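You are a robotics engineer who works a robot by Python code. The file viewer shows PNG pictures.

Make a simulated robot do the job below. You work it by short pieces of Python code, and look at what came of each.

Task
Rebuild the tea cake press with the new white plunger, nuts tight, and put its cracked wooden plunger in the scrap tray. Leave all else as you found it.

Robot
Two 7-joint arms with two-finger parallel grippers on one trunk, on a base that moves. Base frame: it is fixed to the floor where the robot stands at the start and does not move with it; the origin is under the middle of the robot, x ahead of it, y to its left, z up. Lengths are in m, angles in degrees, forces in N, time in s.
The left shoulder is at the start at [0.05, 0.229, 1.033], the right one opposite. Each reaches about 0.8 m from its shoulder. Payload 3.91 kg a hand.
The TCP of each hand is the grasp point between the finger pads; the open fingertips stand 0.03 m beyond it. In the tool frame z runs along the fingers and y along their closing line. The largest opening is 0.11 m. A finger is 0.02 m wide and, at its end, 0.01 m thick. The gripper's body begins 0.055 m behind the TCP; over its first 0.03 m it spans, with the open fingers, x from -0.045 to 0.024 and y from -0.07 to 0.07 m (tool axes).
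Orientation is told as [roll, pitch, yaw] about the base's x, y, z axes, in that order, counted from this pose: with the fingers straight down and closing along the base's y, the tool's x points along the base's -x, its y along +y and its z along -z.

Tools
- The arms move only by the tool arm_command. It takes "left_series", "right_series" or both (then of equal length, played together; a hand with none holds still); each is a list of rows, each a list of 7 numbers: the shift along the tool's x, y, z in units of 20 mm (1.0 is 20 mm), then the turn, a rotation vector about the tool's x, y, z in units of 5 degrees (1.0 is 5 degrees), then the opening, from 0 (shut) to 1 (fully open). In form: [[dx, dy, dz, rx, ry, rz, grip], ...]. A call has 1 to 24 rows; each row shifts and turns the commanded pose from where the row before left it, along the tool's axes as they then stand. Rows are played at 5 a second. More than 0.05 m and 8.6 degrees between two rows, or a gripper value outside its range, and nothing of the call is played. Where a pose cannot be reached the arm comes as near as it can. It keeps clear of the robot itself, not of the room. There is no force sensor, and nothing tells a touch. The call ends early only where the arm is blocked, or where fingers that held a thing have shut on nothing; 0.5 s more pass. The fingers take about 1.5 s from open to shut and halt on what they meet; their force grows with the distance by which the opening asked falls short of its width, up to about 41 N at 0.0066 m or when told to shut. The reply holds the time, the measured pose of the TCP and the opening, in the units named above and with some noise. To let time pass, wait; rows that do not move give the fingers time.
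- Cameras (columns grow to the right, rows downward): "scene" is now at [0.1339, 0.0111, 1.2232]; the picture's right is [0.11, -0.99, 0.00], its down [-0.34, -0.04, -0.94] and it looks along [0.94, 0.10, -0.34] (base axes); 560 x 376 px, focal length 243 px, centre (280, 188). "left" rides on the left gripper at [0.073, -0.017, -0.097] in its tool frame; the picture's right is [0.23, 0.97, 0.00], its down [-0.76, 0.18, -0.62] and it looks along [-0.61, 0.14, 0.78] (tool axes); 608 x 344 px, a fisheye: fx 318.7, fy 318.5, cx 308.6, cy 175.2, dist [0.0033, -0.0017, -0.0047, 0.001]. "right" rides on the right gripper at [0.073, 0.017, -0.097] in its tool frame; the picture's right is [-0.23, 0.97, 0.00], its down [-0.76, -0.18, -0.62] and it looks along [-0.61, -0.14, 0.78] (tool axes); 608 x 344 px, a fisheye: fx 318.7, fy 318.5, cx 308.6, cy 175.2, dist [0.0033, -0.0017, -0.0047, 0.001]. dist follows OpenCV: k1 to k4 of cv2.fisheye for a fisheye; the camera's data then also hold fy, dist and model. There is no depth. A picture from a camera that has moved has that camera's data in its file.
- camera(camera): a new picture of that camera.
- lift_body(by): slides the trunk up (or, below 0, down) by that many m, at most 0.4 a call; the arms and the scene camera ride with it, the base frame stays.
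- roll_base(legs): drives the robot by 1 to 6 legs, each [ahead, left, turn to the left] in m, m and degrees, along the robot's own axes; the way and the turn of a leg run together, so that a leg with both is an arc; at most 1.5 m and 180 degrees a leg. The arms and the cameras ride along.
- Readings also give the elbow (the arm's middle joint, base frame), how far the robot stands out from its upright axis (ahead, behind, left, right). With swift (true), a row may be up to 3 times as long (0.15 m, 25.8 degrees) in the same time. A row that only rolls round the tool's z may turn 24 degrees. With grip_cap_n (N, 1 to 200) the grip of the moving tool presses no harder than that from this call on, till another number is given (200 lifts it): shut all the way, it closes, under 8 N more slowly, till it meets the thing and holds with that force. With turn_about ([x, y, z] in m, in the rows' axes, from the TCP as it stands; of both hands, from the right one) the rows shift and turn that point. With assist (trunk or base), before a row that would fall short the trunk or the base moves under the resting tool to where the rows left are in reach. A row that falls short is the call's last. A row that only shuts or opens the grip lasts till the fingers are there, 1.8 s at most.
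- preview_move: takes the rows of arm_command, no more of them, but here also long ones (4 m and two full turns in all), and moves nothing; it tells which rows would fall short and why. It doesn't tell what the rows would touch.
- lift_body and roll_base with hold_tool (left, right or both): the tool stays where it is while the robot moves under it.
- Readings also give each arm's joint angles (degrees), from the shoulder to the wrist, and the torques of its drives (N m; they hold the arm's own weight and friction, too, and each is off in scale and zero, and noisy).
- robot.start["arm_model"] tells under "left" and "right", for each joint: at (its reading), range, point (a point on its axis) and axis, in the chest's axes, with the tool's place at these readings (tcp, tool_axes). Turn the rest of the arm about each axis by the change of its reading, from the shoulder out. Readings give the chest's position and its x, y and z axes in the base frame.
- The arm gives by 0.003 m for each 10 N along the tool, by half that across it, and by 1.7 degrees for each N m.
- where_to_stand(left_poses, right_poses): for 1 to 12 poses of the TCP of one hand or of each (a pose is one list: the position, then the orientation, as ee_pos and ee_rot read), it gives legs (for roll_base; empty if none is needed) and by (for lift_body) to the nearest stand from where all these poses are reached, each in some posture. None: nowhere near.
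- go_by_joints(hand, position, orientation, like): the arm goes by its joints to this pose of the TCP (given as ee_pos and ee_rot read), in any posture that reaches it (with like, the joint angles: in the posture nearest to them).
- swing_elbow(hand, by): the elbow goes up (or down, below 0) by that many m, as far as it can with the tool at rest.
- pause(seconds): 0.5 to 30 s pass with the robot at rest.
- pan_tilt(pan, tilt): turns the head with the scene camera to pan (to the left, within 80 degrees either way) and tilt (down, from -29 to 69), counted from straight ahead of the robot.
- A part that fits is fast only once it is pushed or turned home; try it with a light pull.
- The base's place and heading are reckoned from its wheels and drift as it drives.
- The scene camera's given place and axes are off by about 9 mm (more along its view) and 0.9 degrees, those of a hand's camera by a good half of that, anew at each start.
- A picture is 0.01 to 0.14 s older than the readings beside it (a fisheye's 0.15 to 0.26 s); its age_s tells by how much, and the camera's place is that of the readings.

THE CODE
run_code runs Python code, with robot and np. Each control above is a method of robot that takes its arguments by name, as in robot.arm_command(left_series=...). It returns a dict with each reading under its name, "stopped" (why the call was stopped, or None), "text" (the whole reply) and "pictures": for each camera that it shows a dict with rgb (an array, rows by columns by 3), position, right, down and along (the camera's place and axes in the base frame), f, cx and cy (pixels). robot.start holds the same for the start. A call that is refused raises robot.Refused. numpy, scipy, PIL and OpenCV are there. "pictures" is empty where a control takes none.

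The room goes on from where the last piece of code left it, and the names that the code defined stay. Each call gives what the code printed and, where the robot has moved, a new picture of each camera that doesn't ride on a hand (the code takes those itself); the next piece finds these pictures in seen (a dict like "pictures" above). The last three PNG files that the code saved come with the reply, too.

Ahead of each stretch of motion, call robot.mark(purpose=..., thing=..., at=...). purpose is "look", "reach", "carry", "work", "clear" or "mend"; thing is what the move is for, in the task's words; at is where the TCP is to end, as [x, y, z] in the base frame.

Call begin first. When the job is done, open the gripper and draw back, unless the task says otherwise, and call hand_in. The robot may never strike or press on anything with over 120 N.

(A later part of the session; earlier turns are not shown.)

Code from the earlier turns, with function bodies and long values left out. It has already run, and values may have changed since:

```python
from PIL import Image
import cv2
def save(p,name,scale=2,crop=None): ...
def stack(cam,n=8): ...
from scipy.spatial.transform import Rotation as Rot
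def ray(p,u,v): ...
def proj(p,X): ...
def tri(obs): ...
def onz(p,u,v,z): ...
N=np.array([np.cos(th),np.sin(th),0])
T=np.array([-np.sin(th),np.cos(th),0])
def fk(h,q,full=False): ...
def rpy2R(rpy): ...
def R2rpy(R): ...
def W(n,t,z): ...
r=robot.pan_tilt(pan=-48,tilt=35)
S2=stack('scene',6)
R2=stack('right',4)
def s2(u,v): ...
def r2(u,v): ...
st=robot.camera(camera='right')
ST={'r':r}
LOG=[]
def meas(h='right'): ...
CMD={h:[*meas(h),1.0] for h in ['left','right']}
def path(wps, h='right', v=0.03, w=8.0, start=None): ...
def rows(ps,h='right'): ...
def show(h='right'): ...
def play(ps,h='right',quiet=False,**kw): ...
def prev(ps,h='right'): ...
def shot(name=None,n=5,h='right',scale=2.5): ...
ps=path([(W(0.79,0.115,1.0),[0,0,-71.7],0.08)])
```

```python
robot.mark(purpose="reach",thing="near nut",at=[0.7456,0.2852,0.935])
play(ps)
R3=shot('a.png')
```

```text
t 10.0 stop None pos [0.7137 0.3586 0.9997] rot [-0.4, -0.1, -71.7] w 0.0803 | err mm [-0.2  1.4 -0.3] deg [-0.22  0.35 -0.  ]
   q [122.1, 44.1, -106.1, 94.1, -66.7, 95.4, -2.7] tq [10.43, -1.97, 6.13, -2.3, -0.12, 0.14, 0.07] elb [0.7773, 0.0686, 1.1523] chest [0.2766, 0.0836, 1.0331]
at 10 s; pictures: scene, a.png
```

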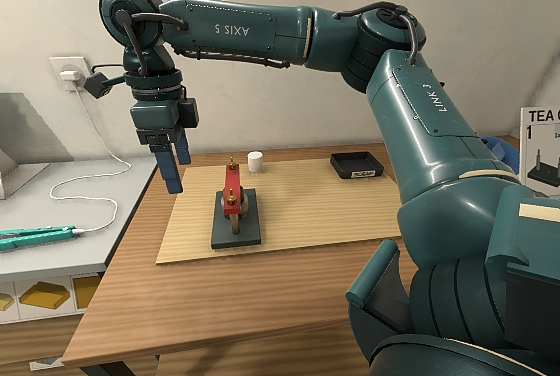

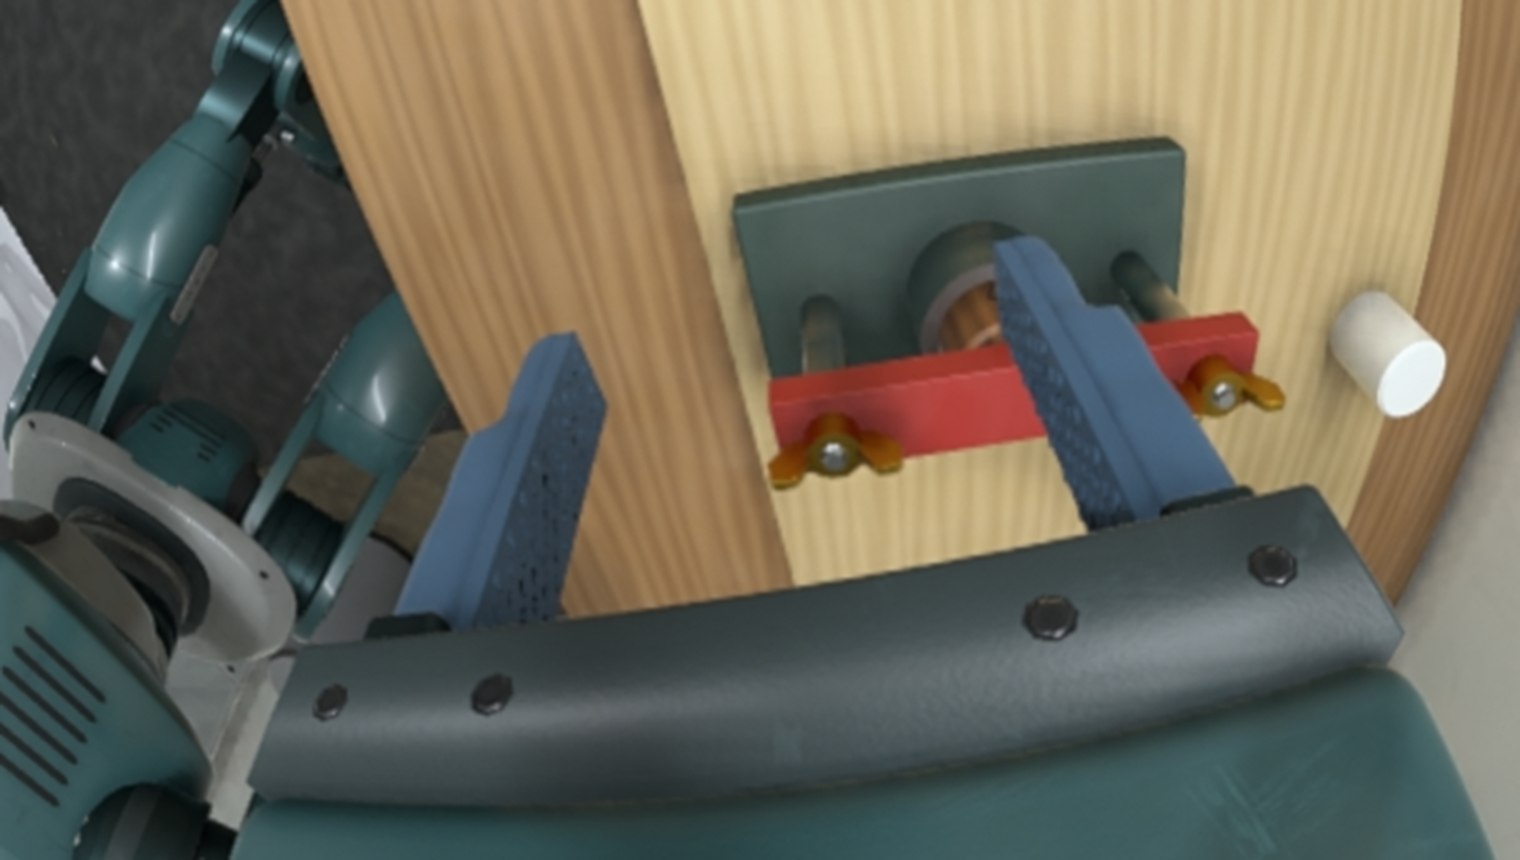

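```python
def o(p,u,v,s=2.5,x0=0,y0=0): return (p,x0+u/s-.5,y0+v/s-.5)
def nt(X): return np.round([X@N,X@T,X[2]],4)
for n,ob in dict(near=[o(R3,834,457),r2(182,264),s2(365,517)],far=[o(R3,1222,396),r2(184,466),s2(373,180)],white=[o(R3,1411,378),r2(168,522),s2(603,103)]).items():
    X,e=tri(ob);print(n,X,e,nt(X));X,e=tri(ob[:2]);print(n,X,e,nt(X))
S3=stack('scene',4)
ps=path([(W(0.7975,0.037,0.975),[0,0,-161.7],0.05)])
play(ps)
R4=shot('a.png')
save(R3,'b.png',10,(295,135,375,205))
```

```text
near [0.7408 0.2842 0.9114] [0.0019, 0.0051, 0.004] [0.7926 0.0372 0.9114]
near [0.7389 0.2858 0.9113] [0.0033, 0.0033] [0.7912 0.0393 0.9113]
far [0.8583 0.3234 0.9165] [0.0029, 0.0064, 0.0052] [0.9164 0.0376 0.9165]
far [0.8491 0.328  0.9218] [0.0036, 0.0036] [0.9092 0.0448 0.9218]
white [1.0101 0.3113 0.8607] [0.0039, 0.0069, 0.005] [ 1.0568 -0.0216  0.8607]
white [0.9832 0.3197 0.8765] [0.0033, 0.0033] [ 1.0339 -0.0052  0.8765]
t 13.0 stop None pos [0.7446 0.2852 0.975 ] rot [0.1, -0.1, -161.8] w 0.0493 | err mm [-0.9 -0.3  0. ] deg [-0.13  0.06 -0.1 ]
   q [130.3, 58.1, -116.2, 106.4, -68.0, 93.1, 83.7] tq [8.86, -3.94, 6.68, -1.96, -0.03, 0.05, 0.11] elb [0.7868, -0.0107, 1.1418] chest [0.2766, 0.0836, 1.0331]
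at 13 s; pictures: scene, a.png, b.png
```

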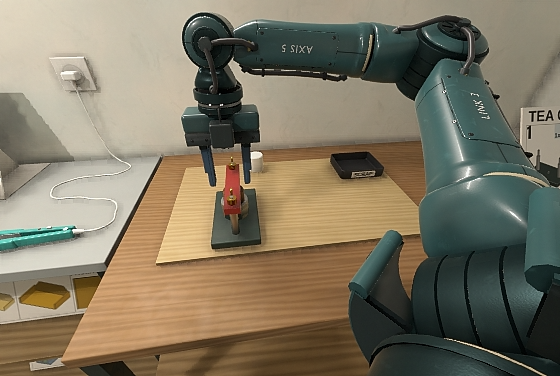

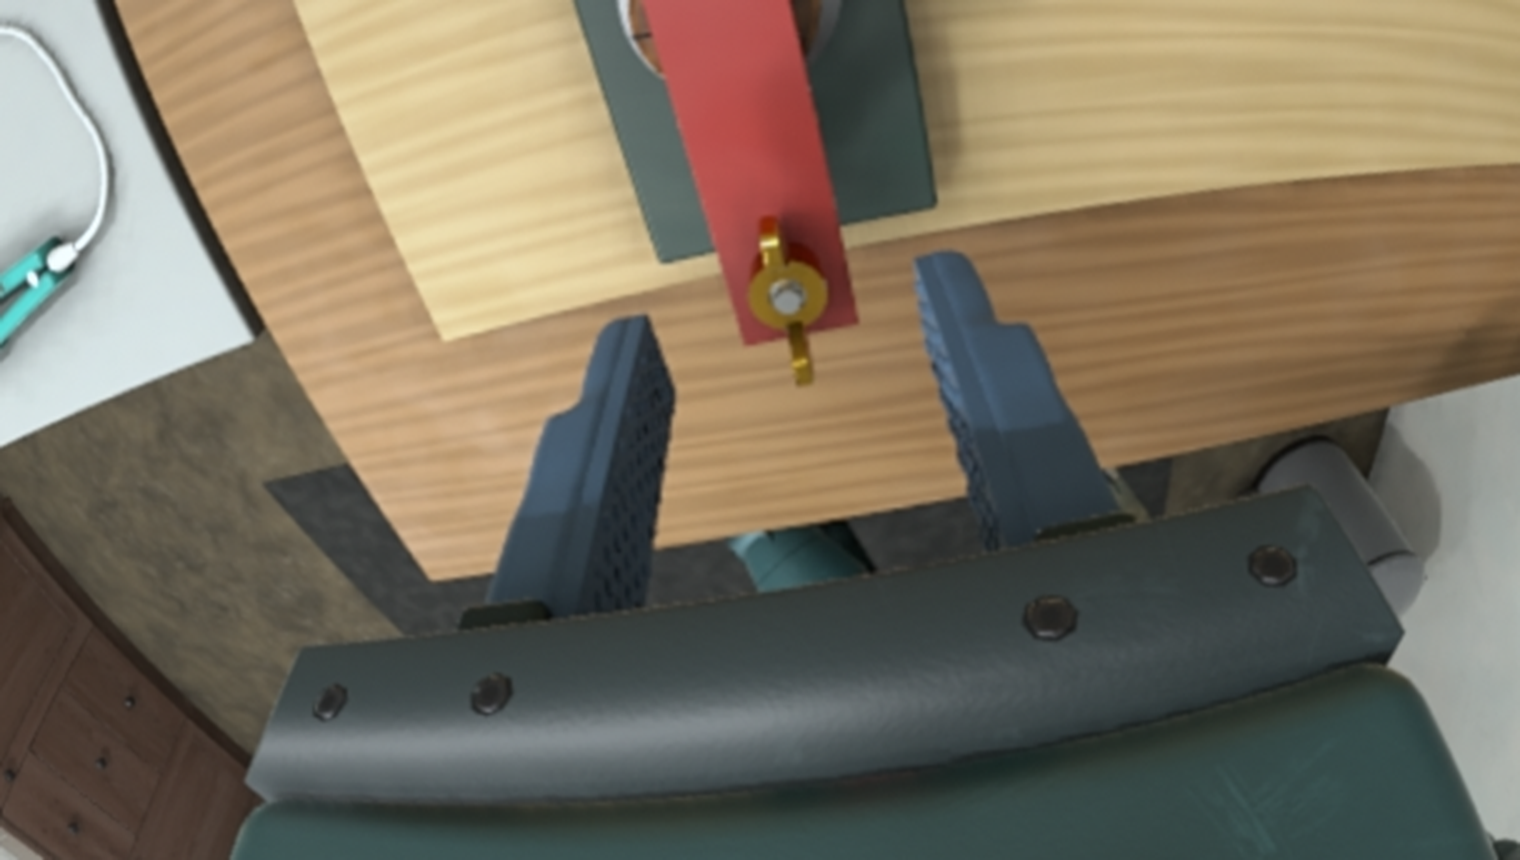

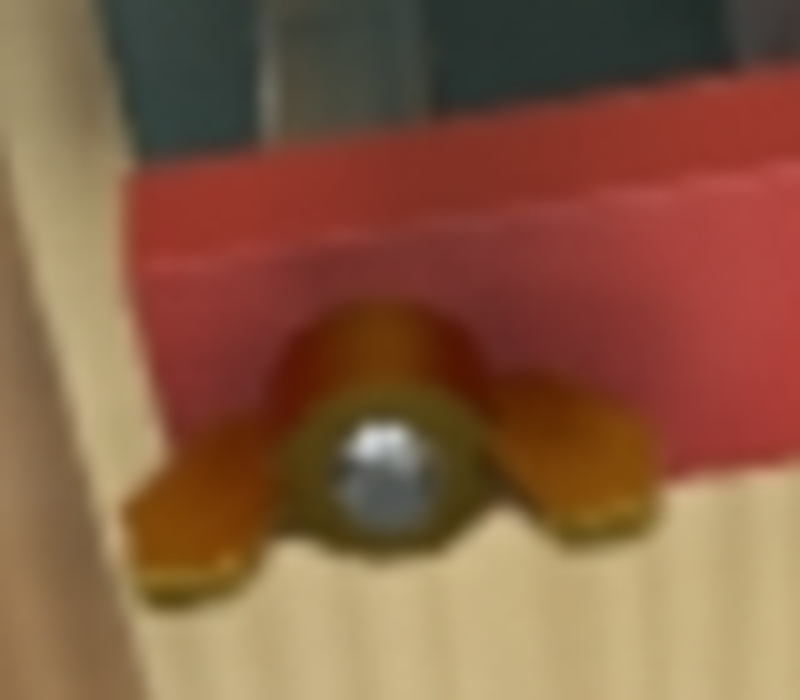

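```python
from PIL import ImageDraw
def montage(items,name,half=10,sc=10,cols=7):
    n=len(items);rws=(n+cols-1)//cols;sz=2*half*sc
    M=Image.new('RGB',(cols*sz,rws*sz))
    for i,(lab,p,u,v) in enumerate(items):
        A=np.array([[1/sc,0,u-half+0.5/sc],[0,1/sc,v-half+0.5/sc]])
        im=cv2.warpAffine(p['rgb'],A,(sz,sz),flags=cv2.INTER_CUBIC|cv2.WARP_INVERSE_MAP)
        im=Image.fromarray(im);d=ImageDraw.Draw(im);c=sz//2
        for a,b in [((c-14,c),(c-4,c)),((c+4,c),(c+14,c)),((c,c-14),(c,c-4)),((c,c+4),(c,c+14))]: d.line([a,b],fill=(0,255,0))
        d.text((2,2),lab,fill=(255,255,0));M.paste(im,((i%cols)*sz,(i//cols)*sz))
    M.save(name)
R2['tcp']=(np.array([0.5296,0.4463,1.0766]),rpy2R([0,-0.1,57.8]));R2['w']=0.1099
VW={'R2':R2,'R3':R3,'R4':R4}
F={'R2':dict(near=(182,264),far=(184,466),bFL=(366,168),bFR=(212,120),bBL=(319,422),white=(168,522),mat=(569,202),rFL=(222,224),rFR=(174,208),rBL=(215,478),tab=(867,19)),
   'R3':dict(near=(834,458),far=(1222,396),bFL=(734,213),bBL=(1185,150),white=(1411,378),rFL=(772,405),rBL=(1258,331)),
   'R4':dict(near=(788,298),bFL=(661,263),bFR=(937,205),mat=(445,340),rFL=(745,345),rFR=(858,321),tab=(430,581))}
FT=[('R4',1,-1,645,316),('R4',-1,-1,675,392),('R4',1,1,915,259),('R3',1,-1,576,333),('R3',-1,-1,606,405),('R3',1,1,995,243),('R2',1,-1,512,349),('R2',-1,-1,543,418),('R2',1,1,1070,232),('R2',-1,1,1073,318)]
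items=[(k+n,*o(VW[k],*uv)) for k in F for n,uv in F[k].items()]+[(f'{k}{a}{b}',*o(VW[k],u,v)) for k,a,b,u,v in FT]
montage(items,'a.png')
for k,p in VW.items():
    t,R=p['tcp'];print(R.T@(p['position']-t),R.T@p['right'],R.T@p['along'])
save(R4,'b.png',10,(280,75,360,165))
```

```text
[ 0.0735  0.0166 -0.0976] [-0.228   0.9737 -0.002 ] [-0.6062 -0.1403  0.7829]
[ 0.0732  0.0183 -0.0962] [-0.2279  0.9737 -0.0035] [-0.6072 -0.1394  0.7823]
[ 0.0741  0.0165 -0.0979] [-0.2267  0.9739 -0.0004] [-0.6071 -0.141   0.782 ]
at 13 s; pictures: a.png, b.png
```

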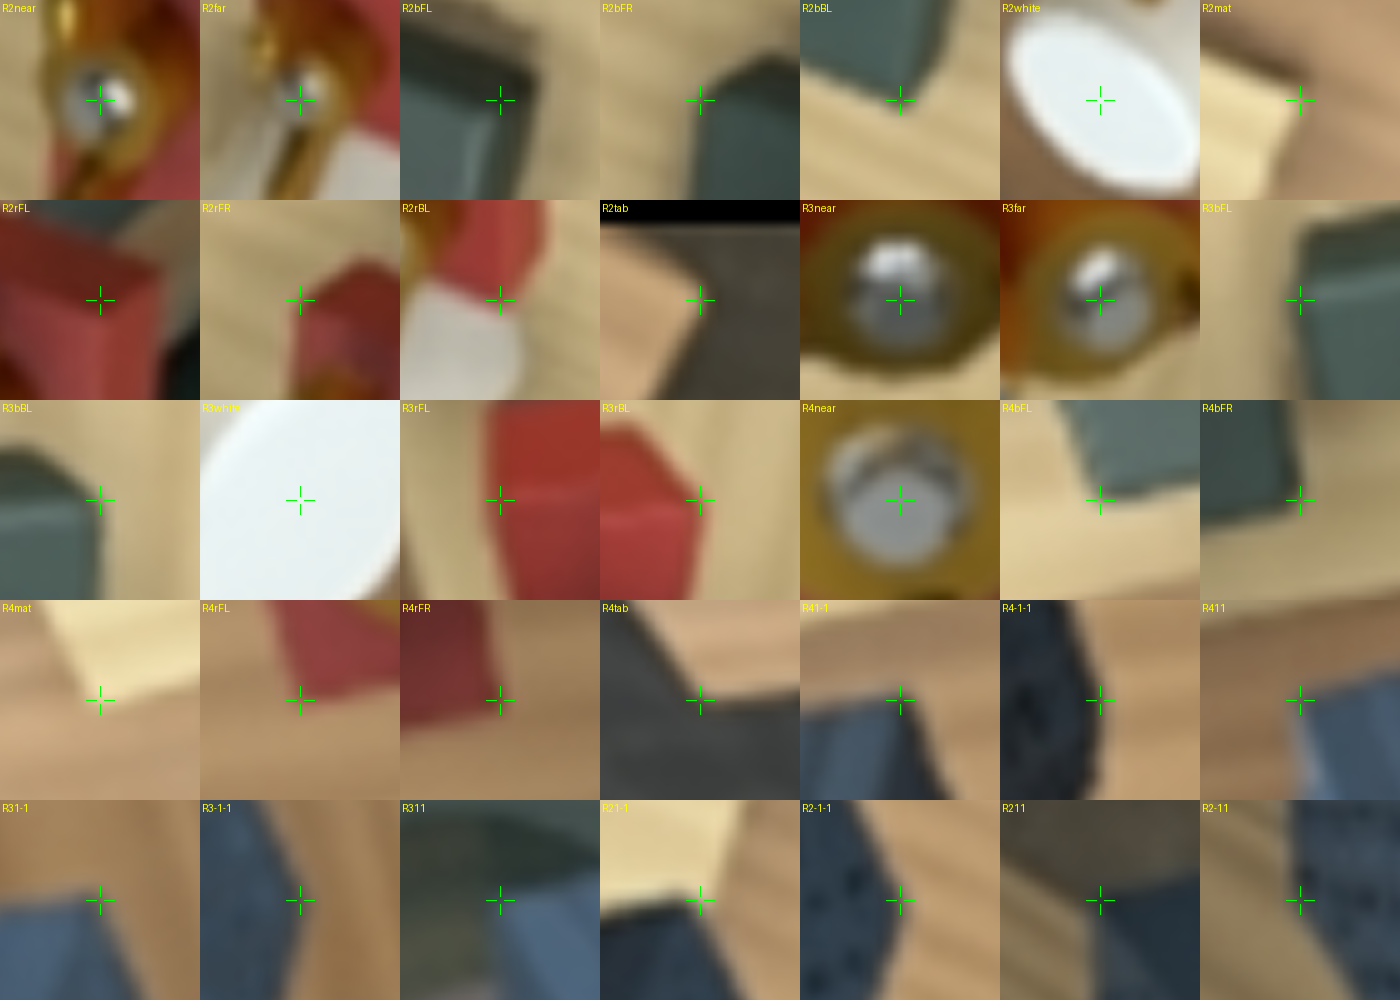

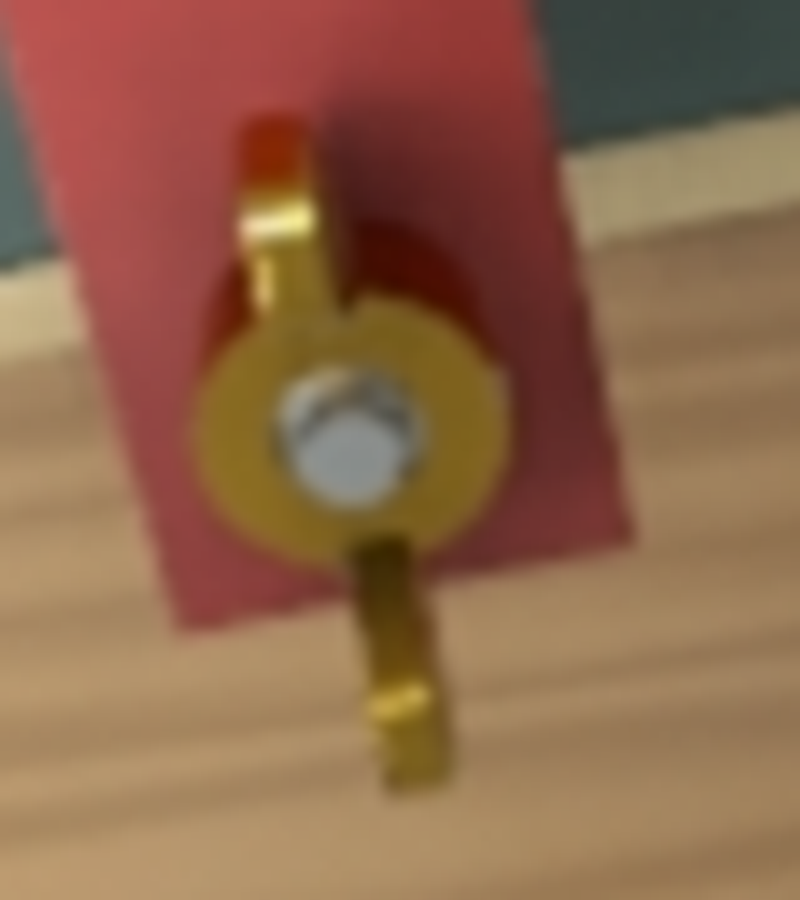

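```python
from scipy.optimize import least_squares
cr=np.array([-0.2275,0.9738,-0.0015]);ca=np.array([-0.6068,-0.1404,0.7824]);ca/=np.linalg.norm(ca);cr-=ca*(cr@ca);cr/=np.linalg.norm(cr)
RC=np.c_[cr,np.cross(ca,cr),ca];TC=np.array([0.073,0.017,-0.097])
def camtool(p):
    Rw=np.c_[p['right'],p['down'],p['along']];Rw=Rot.from_matrix(Rw).as_matrix();R=Rw@RC.T
    return np.array(p['position'])-R@TC,R
def fkw(r,h='right'):
    p,R=fk(h,r[h+'_joint angles']);C=np.array(r['chest axes']).T
    return np.array(r['chest position'])+C@p,C@R
for k,p in VW.items():
    t,R=camtool(p);print(k,t,R2rpy(R),p['tcp'][0],R2rpy(p['tcp'][1]))
for r in LOG: t,R=fkw(r);print(t,R2rpy(R))
print(W(0.79,0.115,1.0),W(0.7975,0.037,0.975))
F={'R2':dict(near=(180,266),far=(182,467),bFL=(363,170),bFR=(212,119),bBL=(319,423.5),white=(169,523),mat=(569,201.5),rFL=(223,227),rFR=(173,208),rBL=(214,479.5),tab=(869,18)),
   'R3':dict(near=(834,461.5),far=(1225,399),bFL=(733,210),bBL=(1186,151),white=(1411,378),rFL=(770,405.5),rBL=(1259,333)),
   'R4':dict(near=(787.5,302),bFL=(660.5,263.5),bFR=(937.5,207.5),mat=(444,342),rFL=(744,346),rFR=(860,323.5),tab=(430,581.5))}
FT=[('R4',1,-1,646,314),('R4',-1,-1,676,392),('R4',1,1,914,258),('R3',1,-1,575,331),('R3',-1,-1,607,405),('R3',1,1,993,242),('R2',1,-1,510,347),('R2',-1,-1,544,418),('R2',1,1,1067,232),('R2',-1,1,1071,318)]
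def corr(p,x,tool=None):
    t,R=tool or camtool(p);Rw=R@RC@Rot.from_rotvec(x[3:6]).as_matrix()
    q=dict(p);q['position']=t+R@(TC+x[:3]);q['right'],q['down'],q['along']=Rw.T
    return q
ID=(np.zeros(3),np.eye(3))
def bundle(VW,F,FT,wf=1.0):
    names=sorted({n for k in F for n in F[k] if sum(n in F[j] for j in F)>1});ks=list(VW)
    X0=[tri([o(VW[k],*F[k][n]) for k in F if n in F[k]])[0] for n in names]
    def res(x):
        c=x[:6];a,zt_,dw=x[6:9];D=x[9:9+6*len(ks)].reshape(-1,6);X=x[9+6*len(ks):].reshape(-1,3)
        out=[c[:3]/0.005,c[3:]/0.01,[(a-0.01)/0.002,(zt_-0.03)/0.001,dw/0.001],(D[:,:3]/0.0005).ravel(),(D[:,3:]/0.002).ravel()]
        for k in F:
            t,R=camtool(VW[k]);d=D[ks.index(k)];q=corr(VW[k],c,(t+d[:3],Rot.from_rotvec(d[3:]).as_matrix()@R))
            for n,uv in F[k].items():
                if n in names: out.append((proj(q,X[names.index(n)])[0]-o(q,*uv)[1:])/0.5)
        for k,sx,sy,u,v in FT:
            q=corr(VW[k],c,ID);out.append(wf*(proj(q,[sx*a,sy*(VW[k]['w']/2+dw),zt_])[0]-o(q,u,v)[1:])/0.8)
        return np.concatenate(out)
    s=least_squares(res,np.r_[np.zeros(6),0.01,0.03,0,np.zeros(6*len(ks)),np.ravel(X0)],x_scale=0.001)
    sd=np.sqrt(np.diag(np.linalg.inv(s.jac.T@s.jac)))
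    print('cost',s.cost,len(s.fun),'cal',s.x[:9],'sd',sd[:9])
    X=s.x[9+6*len(ks):].reshape(-1,3)
    for n,x,e in zip(names,X,sd[9+6*len(ks):].reshape(-1,3)): print(n,x,nt(x),e)
    return s.x[:6],dict(zip(names,X))
CAL,PT=bundle(VW,F,FT,0.0)
CAL,PT=bundle(VW,F,FT)
```

```text
R2 [0.5296 0.4456 1.0772] [ 0.0311 -0.0607 57.7644] [0.5296 0.4463 1.0766] [ 0.  -0.1 57.8]
R3 [0.715  0.3592 0.9989] [ -0.2978  -0.1409 -71.7337] [0.7137 0.3586 0.9997] [ -0.4  -0.1 -71.7]
R4 [0.7455 0.2861 0.9759] [   0.0263   -0.1133 -161.7614] [0.7446 0.2852 0.975 ] [   0.1   -0.1 -161.8]
[0.7127 0.3593 0.9994] [ -0.2847  -0.0596 -71.6549]
[0.7439 0.2853 0.9755] [   0.0363   -0.1339 -161.8332]
[0.7139 0.3572 1.    ] [0.7455 0.2855 0.975 ]
cost 10.076315807646829 97 cal [ 0.0047 -0.0029  0.0001 -0.0032  0.0026 -0.0083  0.01    0.03    0.    ] sd [0.0018 0.0012 0.005  0.0041 0.0045 0.0048 0.002  0.001  0.001 ]
bBL [0.8624 0.3765 0.8284] [0.937  0.0867 0.8284] [0.0028 0.0015 0.0064]
bFL [0.6987 0.3239 0.8228] [0.765  0.0881 0.8228] [0.0006 0.0006 0.0056]
bFR [0.7299 0.2323 0.824 ] [ 0.7659 -0.0086  0.824 ] [0.0011 0.0012 0.0056]
far [0.851  0.3269 0.9208] [0.9106 0.0431 0.9208] [0.0029 0.0015 0.0058]
mat [0.6493 0.4168 0.8066] [0.7474 0.1918 0.8066] [0.0007 0.0007 0.0056]
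near [0.7369 0.2853 0.9141] [0.7892 0.0395 0.9141] [0.0009 0.0008 0.0053]
rBL [0.8644 0.3438 0.9063] [0.9286 0.055  0.9063] [0.0032 0.0015 0.0059]
rFL [0.716  0.2938 0.9006] [0.7721 0.0541 0.9006] [0.0007 0.0007 0.0053]
rFR [0.7254 0.2655 0.9006] [0.7721 0.0243 0.9006] [0.0009 0.0009 0.0054]
tab [0.4844 0.4573 0.7992] [0.6035 0.2821 0.7992] [0.0015 0.0013 0.0057]
white [0.9859 0.3209 0.8743] [ 1.0368 -0.0049  0.8743] [0.0063 0.0023 0.0068]
cost 15.20146367707213 97 cal [ 0.0046 -0.0019 -0.0055 -0.0052 -0.0022 -0.0011  0.0096  0.0302  0.001 ] sd [0.0009 0.0005 0.0014 0.0036 0.0027 0.0023 0.0002 0.001  0.0003]
bBL [0.8629 0.3749 0.8341] [0.937  0.085  0.8341] [0.0023 0.0009 0.0034]
bFL [0.6986 0.3235 0.8279] [0.7648 0.0878 0.8279] [0.0005 0.0005 0.0017]
bFR [0.729  0.2315 0.8291] [ 0.7648 -0.0091  0.8291] [0.0007 0.0008 0.0018]
far [0.8516 0.3251 0.9259] [0.9106 0.0413 0.9259] [0.0019 0.0011 0.0021]
mat [0.6498 0.417  0.8118] [0.7479 0.1919 0.8118] [0.0007 0.0007 0.0019]
near [0.7366 0.2845 0.9193] [0.7887 0.0388 0.9193] [0.0005 0.0005 0.0013]
rBL [0.865  0.342  0.9115] [0.9287 0.0531 0.9115] [0.0022 0.0011 0.0024]
rFL [0.7157 0.2932 0.9058] [0.7716 0.0537 0.9058] [0.0005 0.0005 0.0014]
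rFR [0.7248 0.2648 0.9057] [0.7713 0.0238 0.9057] [0.0006 0.0006 0.0014]
tab [0.4849 0.4589 0.8046] [0.6045 0.2834 0.8046] [0.001  0.0009 0.0025]
white [0.986  0.3183 0.8802] [ 1.036  -0.0074  0.8802] [0.0051 0.0018 0.0038]
at 13 s; pictures: none, as the robot has not moved
```

```python
def corr(p,x,tool=None):
    t,R=tool or camtool(p);Rw=R@RC@Rot.from_rotvec(x[3:6]).as_matrix()
    q=dict(p);q['position']=t+R@(TC+x[:3]);q['right'],q['down'],q['along']=Rw.T
    if len(x)>6: q['f']=318.7*(1+x[6]);q['fy']=318.5*(1+x[6]);q['cx']=308.6+x[7]*300;q['cy']=175.2+x[8]*300
    return q
SAME=[('near','far'),('bFL','bFR'),('bFL','bBL'),('rFL','rFR'),('rFL','rBL')]
def bundle(VW,F,FT,wf=1.0,sf=0.01):
    names=sorted({n for k in F for n in F[k] if sum(n in F[j] for j in F)>1});ks=list(VW)
    X0=[tri([o(VW[k],*F[k][n]) for k in F if n in F[k]])[0] for n in names];m=12+6*len(ks)
    def res(x):
        c=x[:9];a,zt_,dw=x[9:12];D=x[12:m].reshape(-1,6);X=x[m:].reshape(-1,3)
        out=[c[:3]/0.004,c[3:6]/0.007,c[6:]/sf,[(a-0.01)/0.002,(zt_-0.03)/0.001,dw/0.001],(D[:,:3]/0.0007).ravel(),(D[:,3:]/0.002).ravel()]
        out.append([(X[names.index(a_)][2]-X[names.index(b_)][2])/0.0003 for a_,b_ in SAME if a_ in names and b_ in names])
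        for k in F:
            t,R=camtool(VW[k]);d=D[ks.index(k)];q=corr(VW[k],c,(t+d[:3],Rot.from_rotvec(d[3:]).as_matrix()@R))
            for n,uv in F[k].items():
                if n in names: out.append((proj(q,X[names.index(n)])[0]-o(q,*uv)[1:])/0.5)
        for k,sx,sy,u,v in FT:
            q=corr(VW[k],c,ID);out.append(wf*(proj(q,[sx*a,sy*(VW[k]['w']/2+dw),zt_])[0]-o(q,u,v)[1:])/0.8)
        return np.concatenate(out)
    s=least_squares(res,np.r_[np.zeros(9),0.01,0.03,0,np.zeros(6*len(ks)),np.ravel(X0)],x_scale=0.001)
    sd=np.sqrt(np.diag(np.linalg.inv(s.jac.T@s.jac)))
    print('cost',s.cost,len(s.fun),'cal',s.x[:12],'sd',sd[:12]);print(s.x[12:m].reshape(-1,6))
    X=s.x[m:].reshape(-1,3)
    for n,x,e in zip(names,X,sd[m:].reshape(-1,3)): print(n,x,nt(x),e)
    return s.x[:9],dict(zip(names,X))
CAL,PT=bundle(VW,F,FT,1,0.0001)
CAL,PT=bundle(VW,F,FT,1,0.01)
def onplane(p,u,v,X0,nrm):
    a,d=ray(p,u,v);return a+d*((X0-a)@nrm)/(d@nrm)
c3=corr(R3,CAL);c4=corr(R4,CAL)
print('wing outline rel. to stud top')
for u,v,off in [(125,510,.002),(140,575,.002),(235,565,.002),(280,490,.002),(245,415,.002),(495,440,.002),(560,515,.002),(650,505,.002),(660,450,.002),(590,385,.002),(500,372,.002)]:
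    print(nt(onplane(*o(c3,u,v,10,295,135),PT['near']+off*T,T)-PT['near']))
print('boss')
for u,v in [(195,432),(510,425),(350,432)]: print(nt(onz(*o(c4,u,v,10,280,75),PT['near'][2]-0.003)-PT['near']))
print('wingtips',[nt(onz(*o(c4,u,v,10,280,75),PT['near'][2]+0.010)-PT['near']) for u,v in [(278,220),(420,790)]])
```

```text
cost 23.963933403817915 105 cal [ 0.0047 -0.0022 -0.0062 -0.0023 -0.0002 -0.0001 -0.      0.      0.
  0.0096  0.0304  0.0012] sd [0.0009 0.0004 0.0013 0.0032 0.0025 0.0023 0.0001 0.0001 0.0001 0.0002
 0.001  0.0003]
[[ 0.0006  0.0003 -0.0004  0.0014  0.0003 -0.0025]
 [-0.0009  0.0006  0.0006 -0.0004  0.0022  0.0031]
 [ 0.0003 -0.0009 -0.0002 -0.0007 -0.0008  0.0004]]
bBL [0.8681 0.3742 0.826 ] [0.9417 0.0827 0.826 ] [0.0012 0.0009 0.0017]
bFL [0.6982 0.3231 0.826 ] [0.7644 0.0875 0.826 ] [0.0006 0.0006 0.0017]
bFR [0.7287 0.2299 0.8261] [ 0.764  -0.0105  0.8261] [0.0008 0.0009 0.0017]
far [0.8583 0.3216 0.9186] [0.9158 0.0358 0.9186] [0.0012 0.0009 0.0014]
mat [0.6495 0.4169 0.8098] [0.7475 0.1918 0.8098] [0.0007 0.0007 0.0019]
near [0.7364 0.2839 0.9184] [0.7884 0.0383 0.9184] [0.0006 0.0006 0.0014]
rBL [0.8714 0.3396 0.9046] [0.934  0.0488 0.9046] [0.0012 0.0009 0.0014]
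rFL [0.7154 0.2926 0.9045] [0.7711 0.0532 0.9045] [0.0006 0.0006 0.0014]
rFR [0.7245 0.2639 0.9045] [0.7707 0.0231 0.9045] [0.0007 0.0007 0.0014]
tab [0.4838 0.4591 0.8022] [0.6035 0.284  0.8022] [0.001  0.001  0.0025]
white [0.9982 0.3148 0.8711] [ 1.0466 -0.0145  0.8711] [0.0047 0.0018 0.0035]
cost 22.4384380912873 105 cal [ 0.0038 -0.0027 -0.0053 -0.0075  0.0038  0.0001 -0.0047  0.0027  0.0069
  0.0095  0.0303  0.0011] sd [0.001  0.0007 0.0016 0.005  0.0056 0.0024 0.0064 0.0064 0.006  0.0002
 0.001  0.0003]
[[ 0.0006  0.0005 -0.0002  0.0017  0.     -0.0017]
 [-0.001   0.0004  0.0005 -0.0005  0.0021  0.0025]
 [ 0.0004 -0.001  -0.0002 -0.0008 -0.0009  0.0005]]
bBL [0.8686 0.3744 0.8253] [0.9422 0.0827 0.8253] [0.0016 0.001  0.0019]
bFL [0.6982 0.323  0.8253] [0.7643 0.0874 0.8253] [0.0006 0.0006 0.0019]
bFR [0.7288 0.2295 0.8253] [ 0.764  -0.011   0.8253] [0.0008 0.001  0.0019]
far [0.8584 0.3215 0.9183] [0.9159 0.0357 0.9183] [0.0014 0.0009 0.0015]
mat [0.6495 0.417  0.8089] [0.7476 0.192  0.8089] [0.0007 0.0008 0.002 ]
near [0.7364 0.2838 0.9181] [0.7883 0.0382 0.9181] [0.0006 0.0006 0.0015]
rBL [0.8717 0.3395 0.9042] [0.9342 0.0487 0.9042] [0.0015 0.0009 0.0015]
rFL [0.7153 0.2925 0.9042] [0.771  0.0531 0.9042] [0.0006 0.0006 0.0015]
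rFR [0.7244 0.2638 0.9041] [0.7706 0.023  0.9041] [0.0007 0.0007 0.0015]
tab [0.4833 0.4594 0.8011] [0.6031 0.2844 0.8011] [0.0014 0.001  0.0027]
white [1.003  0.3137 0.8678] [ 1.0508 -0.0171  0.8678] [0.007  0.002  0.0043]
wing outline rel. to stud top
[-0.0191  0.002  -0.001 ]
[-0.0179  0.002   0.0068]
[-0.0107  0.002   0.0075]
[-0.007   0.002  -0.0001]
[-0.0095  0.002  -0.0099]
[ 0.0096  0.002  -0.0015]
[0.0136 0.002  0.0082]
[0.0202 0.002  0.0089]
[0.0217 0.002  0.003 ]
[ 0.0174  0.002  -0.006 ]
[ 0.0107  0.002  -0.0095]
boss
[ 0.0021  0.0098 -0.003 ]
[-0.0016 -0.0081 -0.003 ]
[ 0.     0.001 -0.003]
wingtips [array([0.0199, 0.0006, 0.01  ]), array([-0.0168,  0.0009,  0.01  ])]
at 13 s; pictures: none, as the robot has not moved
```

```python
YA=16.8
NEAR=W(0.7885,0.0388,0)
robot.mark(purpose="reach",thing="near nut",at=[float(NEAR[0]),float(NEAR[1]),0.937])
play(path([(NEAR+[0,0,0.958],[0,0,YA-180],0.04,0.015),(NEAR+[0,0,0.9375],[0,0,YA-180],0.036,0.008)]))
R5=shot('a.png');save(R5,'b.png',8,(240,80,380,200))
print(camtool(R5)[0],R2rpy(camtool(R5)[1]),fkw(ST['r'])[0])
```

```text
t 14.5 stop None pos [0.7359 0.2834 0.938 ] rot [0.2, -0.1, -163.1] w 0.0376 | err mm [-0.5 -1.   0.5] deg [-0.22  0.04  0.1 ]
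   q [128.4, 58.6, -119.5, 110.4, -70.7, 87.8, 87.2] tq [8.5, -3.39, 6.25, -1.77, -0.17, -0.06, 0.15] elb [0.792, -0.0126, 1.1313] chest [0.2782, 0.0842, 1.0317]
[0.7369 0.2846 0.9393] [   0.1371    0.0114 -162.9727] [0.7371 0.2852 0.9375]
at 14 s; pictures: scene, a.png, b.png
```

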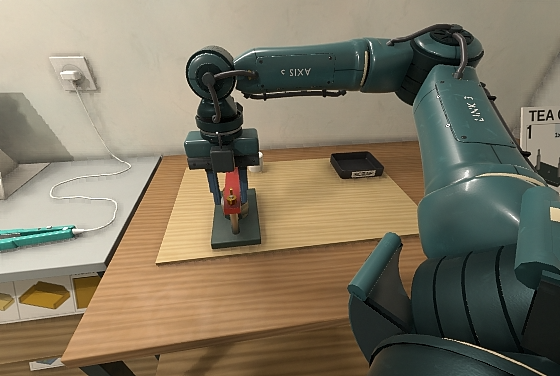

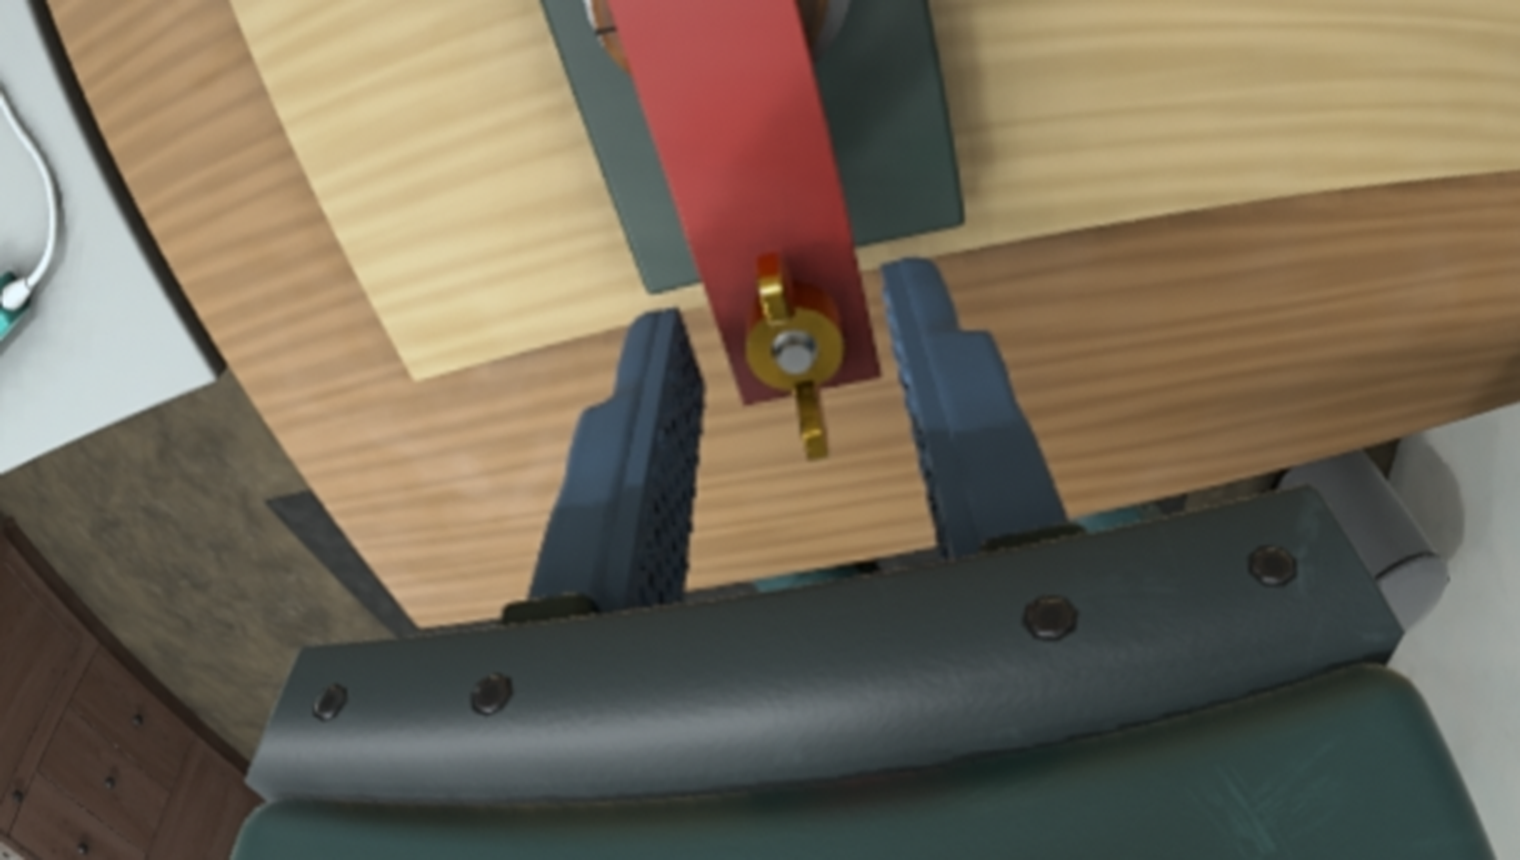

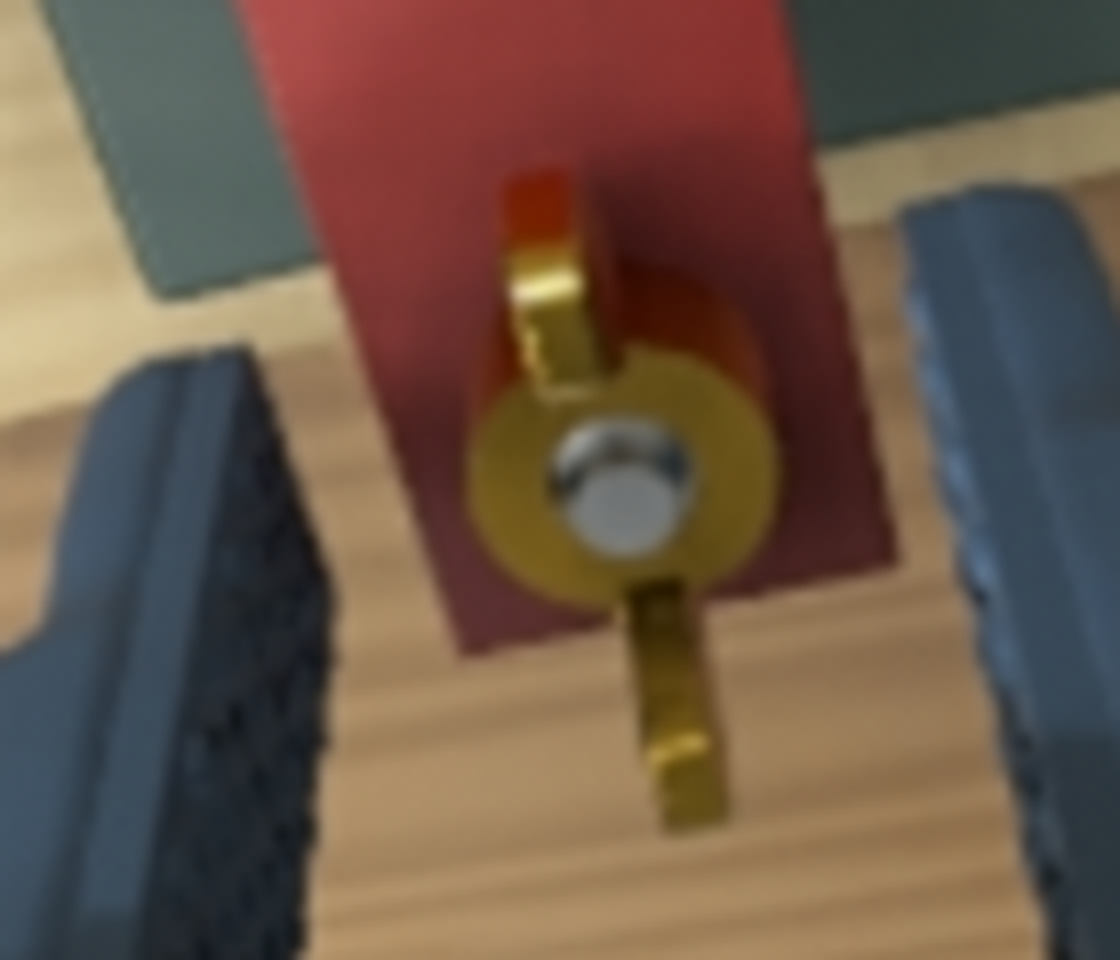

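```python
_camtool=camtool
def camtool(p):
    return p['tool'] if 'tool' in p else _camtool(p)
def fuse(p,r,cmd,wc=2.0):
    a=_camtool(p);b=(np.array(r['right_ee_pos']),rpy2R(r['right_ee_rot']));c=fkw(r)
    w=np.array([1,1,0.7,wc]);t=(w[:,None]*np.array([a[0],b[0],c[0],cmd[0]])).sum(0)/w.sum()
    R=Rot.from_matrix([a[1],b[1],c[1]]).mean().as_matrix()
    return t,R
R3['tool']=fuse(R3,LOG[0],(W(0.79,0.115,1.0),),0.3);R4['tool']=fuse(R4,LOG[1],(W(0.7975,0.037,0.975),));R5['tool']=fuse(R5,LOG[2],CMD['right'])
def shot(name=None,n=5,h='right',scale=2.5):
    robot.camera(camera=h)
    p=stack(h,n);p['tcp']=meas(h);p['w']=ST['r'][h+'_gripper_width'];p['cmd']=list(CMD[h])
    if h=='right': p['tool']=fuse(p,ST['r'],CMD[h])
    if name: save(p,name,scale)
    return p
def cv(u,v,s,x0,y0): return ((x0+u/s)*2.5,(y0+v/s)*2.5)
VW['R5']=R5
F['R5']=dict(near=cv(623,510,8,240,80),bFL=cv(156,301,8,240,80),bFR=(965,222),mat=(414,381),rFL=cv(462,660,8,240,80),rFR=cv(900,566,8,240,80))
FT+=[('R5',1,-1,*cv(248,343,8,240,80)),('R5',-1,-1,*cv(337,590,8,240,80)),('R5',1,1,*cv(897,208,8,240,80))]
CAL,PT=bundle(VW,F,FT,1,0.005)
t,R=R5['tool'];print('nut in tool',R.T@(PT['near']-t))
c=corr(R5,CAL,ID)
for z in [0.015,0.02,0.025,0.03]: print(z,(proj(c,[0,0,z])[0]+.5-[240,80])*8)
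```

```text
cost 22.328765511082057 129 cal [ 0.0037 -0.0025 -0.0051 -0.0048  0.0016  0.0008 -0.0037  0.0015  0.0041
  0.0095  0.0303  0.0009] sd [0.0008 0.0005 0.0014 0.0041 0.0042 0.0022 0.0041 0.0042 0.0041 0.0001
 0.001  0.0003]
[[ 0.0004  0.0002 -0.0003  0.0014  0.0004 -0.0022]
 [-0.0006  0.0006  0.0003 -0.0004  0.0018  0.0028]
 [ 0.0001 -0.0008 -0.     -0.0005 -0.0013  0.0003]
 [ 0.0001  0.      0.     -0.0001  0.0006 -0.0001]]
bBL [0.868  0.3738 0.8251] [0.9414 0.0824 0.8251] [0.0012 0.0009 0.0016]
bFL [0.6977 0.3225 0.8251] [0.7637 0.0872 0.8251] [0.0005 0.0005 0.0016]
bFR [0.7283 0.2293 0.8251] [ 0.7635 -0.0109  0.8251] [0.0006 0.0008 0.0016]
far [0.8578 0.321  0.9181] [0.9152 0.0354 0.9181] [0.0011 0.0008 0.0014]
mat [0.6493 0.4166 0.8084] [0.7473 0.1916 0.8084] [0.0007 0.0007 0.0017]
near [0.7358 0.2834 0.918 ] [0.7876 0.038  0.918 ] [0.0005 0.0005 0.0013]
rBL [0.8709 0.339  0.9041] [0.9333 0.0484 0.9041] [0.0012 0.0008 0.0014]
rFL [0.7147 0.2921 0.9041] [0.7702 0.0529 0.9041] [0.0005 0.0005 0.0013]
rFR [0.7238 0.2637 0.904 ] [0.77   0.0231 0.904 ] [0.0006 0.0005 0.0013]
tab [0.4832 0.4592 0.8005] [0.603  0.2843 0.8005] [0.0012 0.001  0.0024]
white [1.0019 0.3132 0.8678] [ 1.0496 -0.0172  0.8678] [0.0057 0.0018 0.0039]
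nut in tool [-0.0009  0.0007  0.02  ]
0.015 [609.0441 547.0861]
0.02 [607.2578 498.5446]
0.025 [605.5589 452.7443]
0.03 [603.9421 409.4867]
at 14 s; pictures: none, as the robot has not moved
```

```python
NEAR=W(0.7877,0.0381,0)
def Z(p,z): return np.array([p[0],p[1],z])
def L(p): return [round(float(x),4) for x in p]
robot.mark(purpose="work",thing="near nut",at=L(Z(NEAR,0.936)))
play(path([(Z(NEAR,0.936),[0,0,YA-180],0.026),(Z(NEAR,0.936),[0,0,YA-180],0.0)]))
R6=shot('a.png')
play(path([(Z(NEAR,0.9362),[0,0,YA-180+45],0.0)]))
R7=shot('b.png')
```

```text
t 15.2 stop None pos [0.7353 0.284  0.9378] rot [0.3, -0.1, -163.1] w 0.0163 | err mm [-0.6  0.5  1.8] deg [-0.32  0.01  0.1 ]
   q [128.3, 58.7, -119.5, 110.7, -70.9, 87.7, 87.4] tq [8.45, -4.44, 6.25, -1.58, 0.05, -0.43, 0.13] elb [0.7891, -0.0078, 1.1349] chest [0.2782, 0.084, 1.0317]
t 16.9 stop None pos [0.7356 0.2836 0.938 ] rot [0.1, -0.1, -118.0] w 0.0163 | err mm [-0.3  0.1  1.8] deg [-0.14 -0.04  0.2 ]
   q [124.7, 59.9, -115.2, 111.0, -72.5, 89.4, 43.0] tq [8.67, -2.56, 6.24, -0.89, -0.05, 0.49, 0.17] elb [0.7938, -0.0132, 1.127] chest [0.2773, 0.0835, 1.0331]
at 17 s; pictures: scene, a.png, b.png
```

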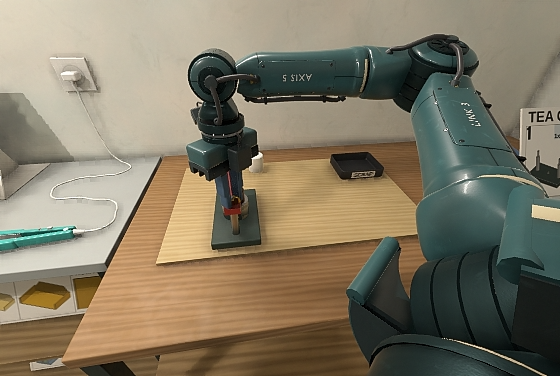

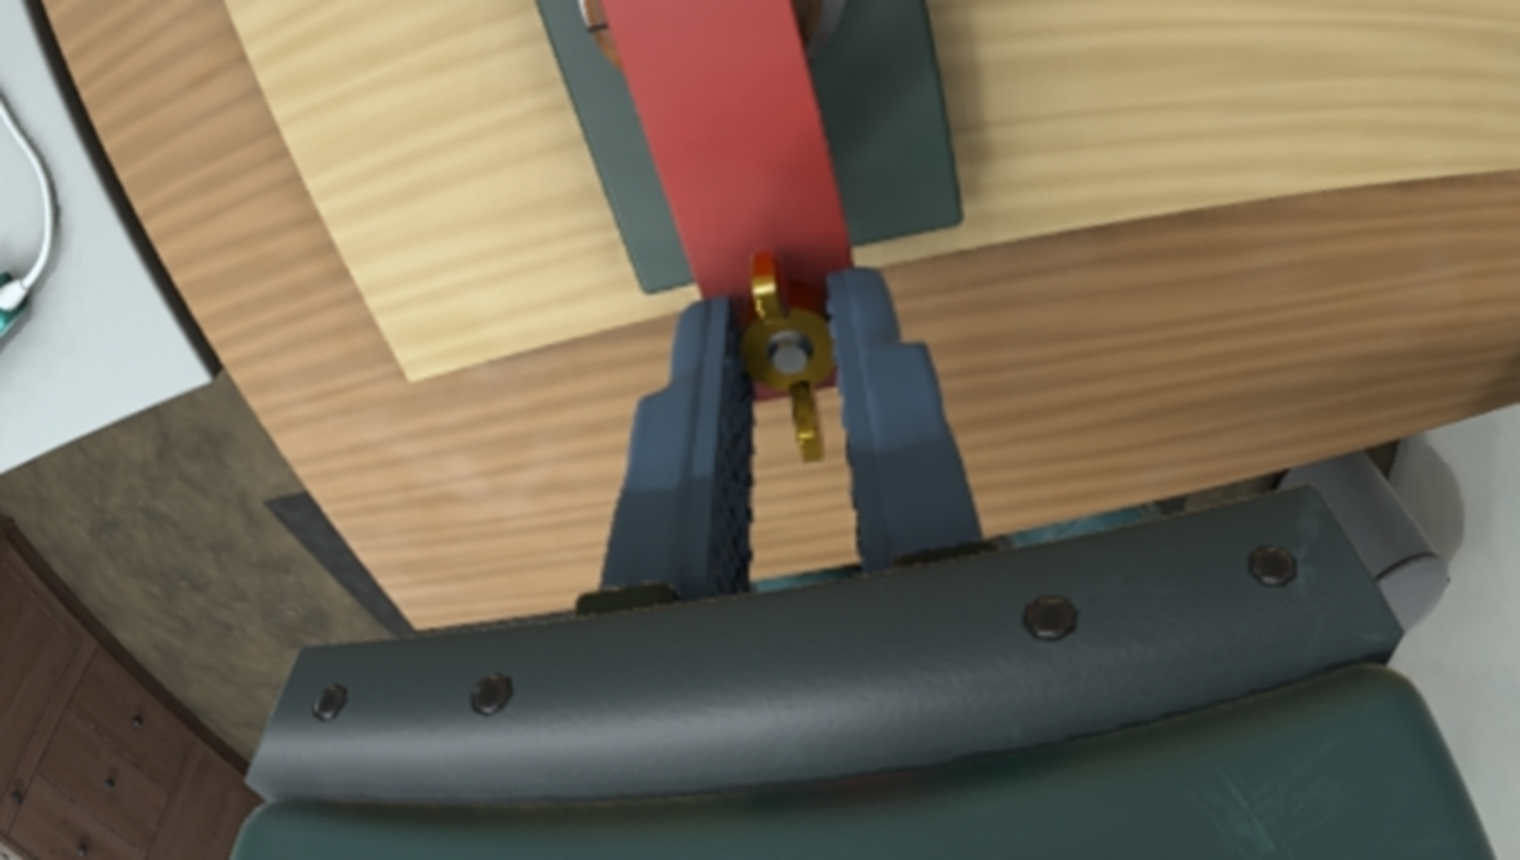

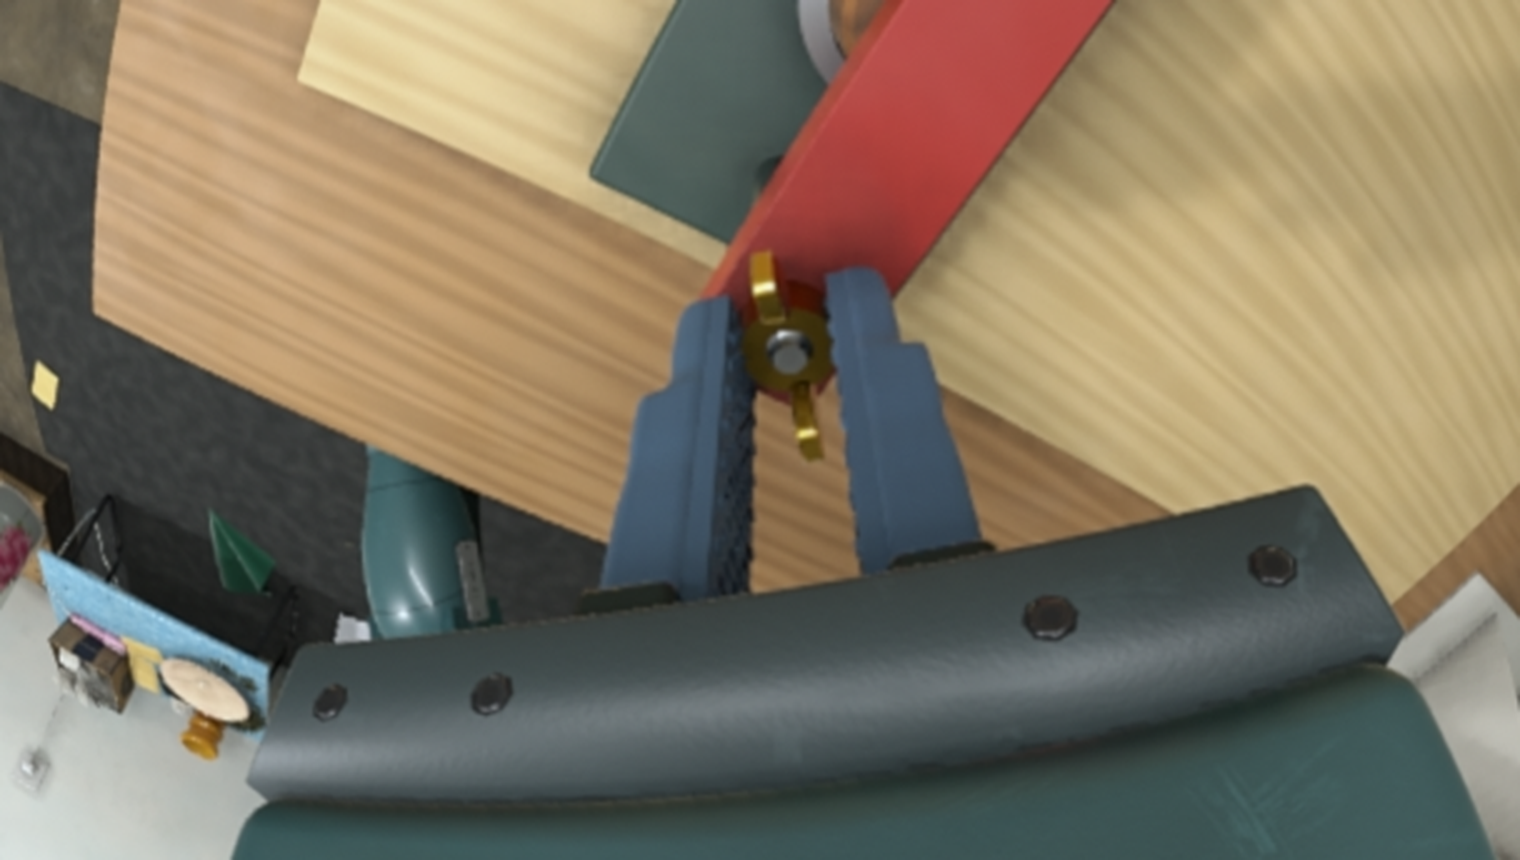

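```python
def yawR(y): return rpy2R([0,0,y])
def roll(deg,dz=0.0,g=None,start=None,step=22.5):
    # turn about the vertical; pure roll rows, with small rows that also follow the thread
    p,R,g0=start or CMD['right'];g=g0 if g is None else g/0.11
    k=int(np.ceil(abs(dz)/0.001-1e-6));sg=np.sign(deg);rest=abs(deg)-8*k;n=int(np.ceil(rest/step-1e-6))
    seq=[(rest/n,0)]*n
    for j in reversed(range(k)): seq.insert(int(round(j*n/k)),(8,dz/k))
    out=[]
    for a,z in seq:
        p=p+[0,0,z];R=R@Rot.from_rotvec([0,0,-np.radians(sg*a)]).as_matrix();out.append((p,R,g))
    return out
play(roll(195,0.002))
R8=shot('a.png')
def zoom(ps,name,box=(280,90,350,195),sc=6):
    ims=[Image.fromarray(p['rgb']).crop(box).resize(((box[2]-box[0])*sc,(box[3]-box[1])*sc),Image.BICUBIC) for p in ps]
    M=Image.new('RGB',(sum(i.width for i in ims),ims[0].height))
    for j,i in enumerate(ims): M.paste(i,(j*i.width,0))
    M.save(name)
zoom([R6,R7,R8],'b.png',sc=7)
```

```text
t 19.3 stop None pos [0.7362 0.2841 0.9369] rot [0.0, 0.1, 77.0] w 0.0163 | err mm [ 0.3  0.6 -1.3] deg [-0.1   0.02  0.2 ]
   q [115.4, 61.4, -103.2, 110.7, -75.6, 94.4, -150.7] tq [9.82, -2.42, 7.15, -1.82, -0.13, 0.94, 0.05] elb [0.7999, -0.007, 1.1003] chest [0.2771, 0.0846, 1.0322]
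at 19 s; pictures: scene, a.png, b.png
```

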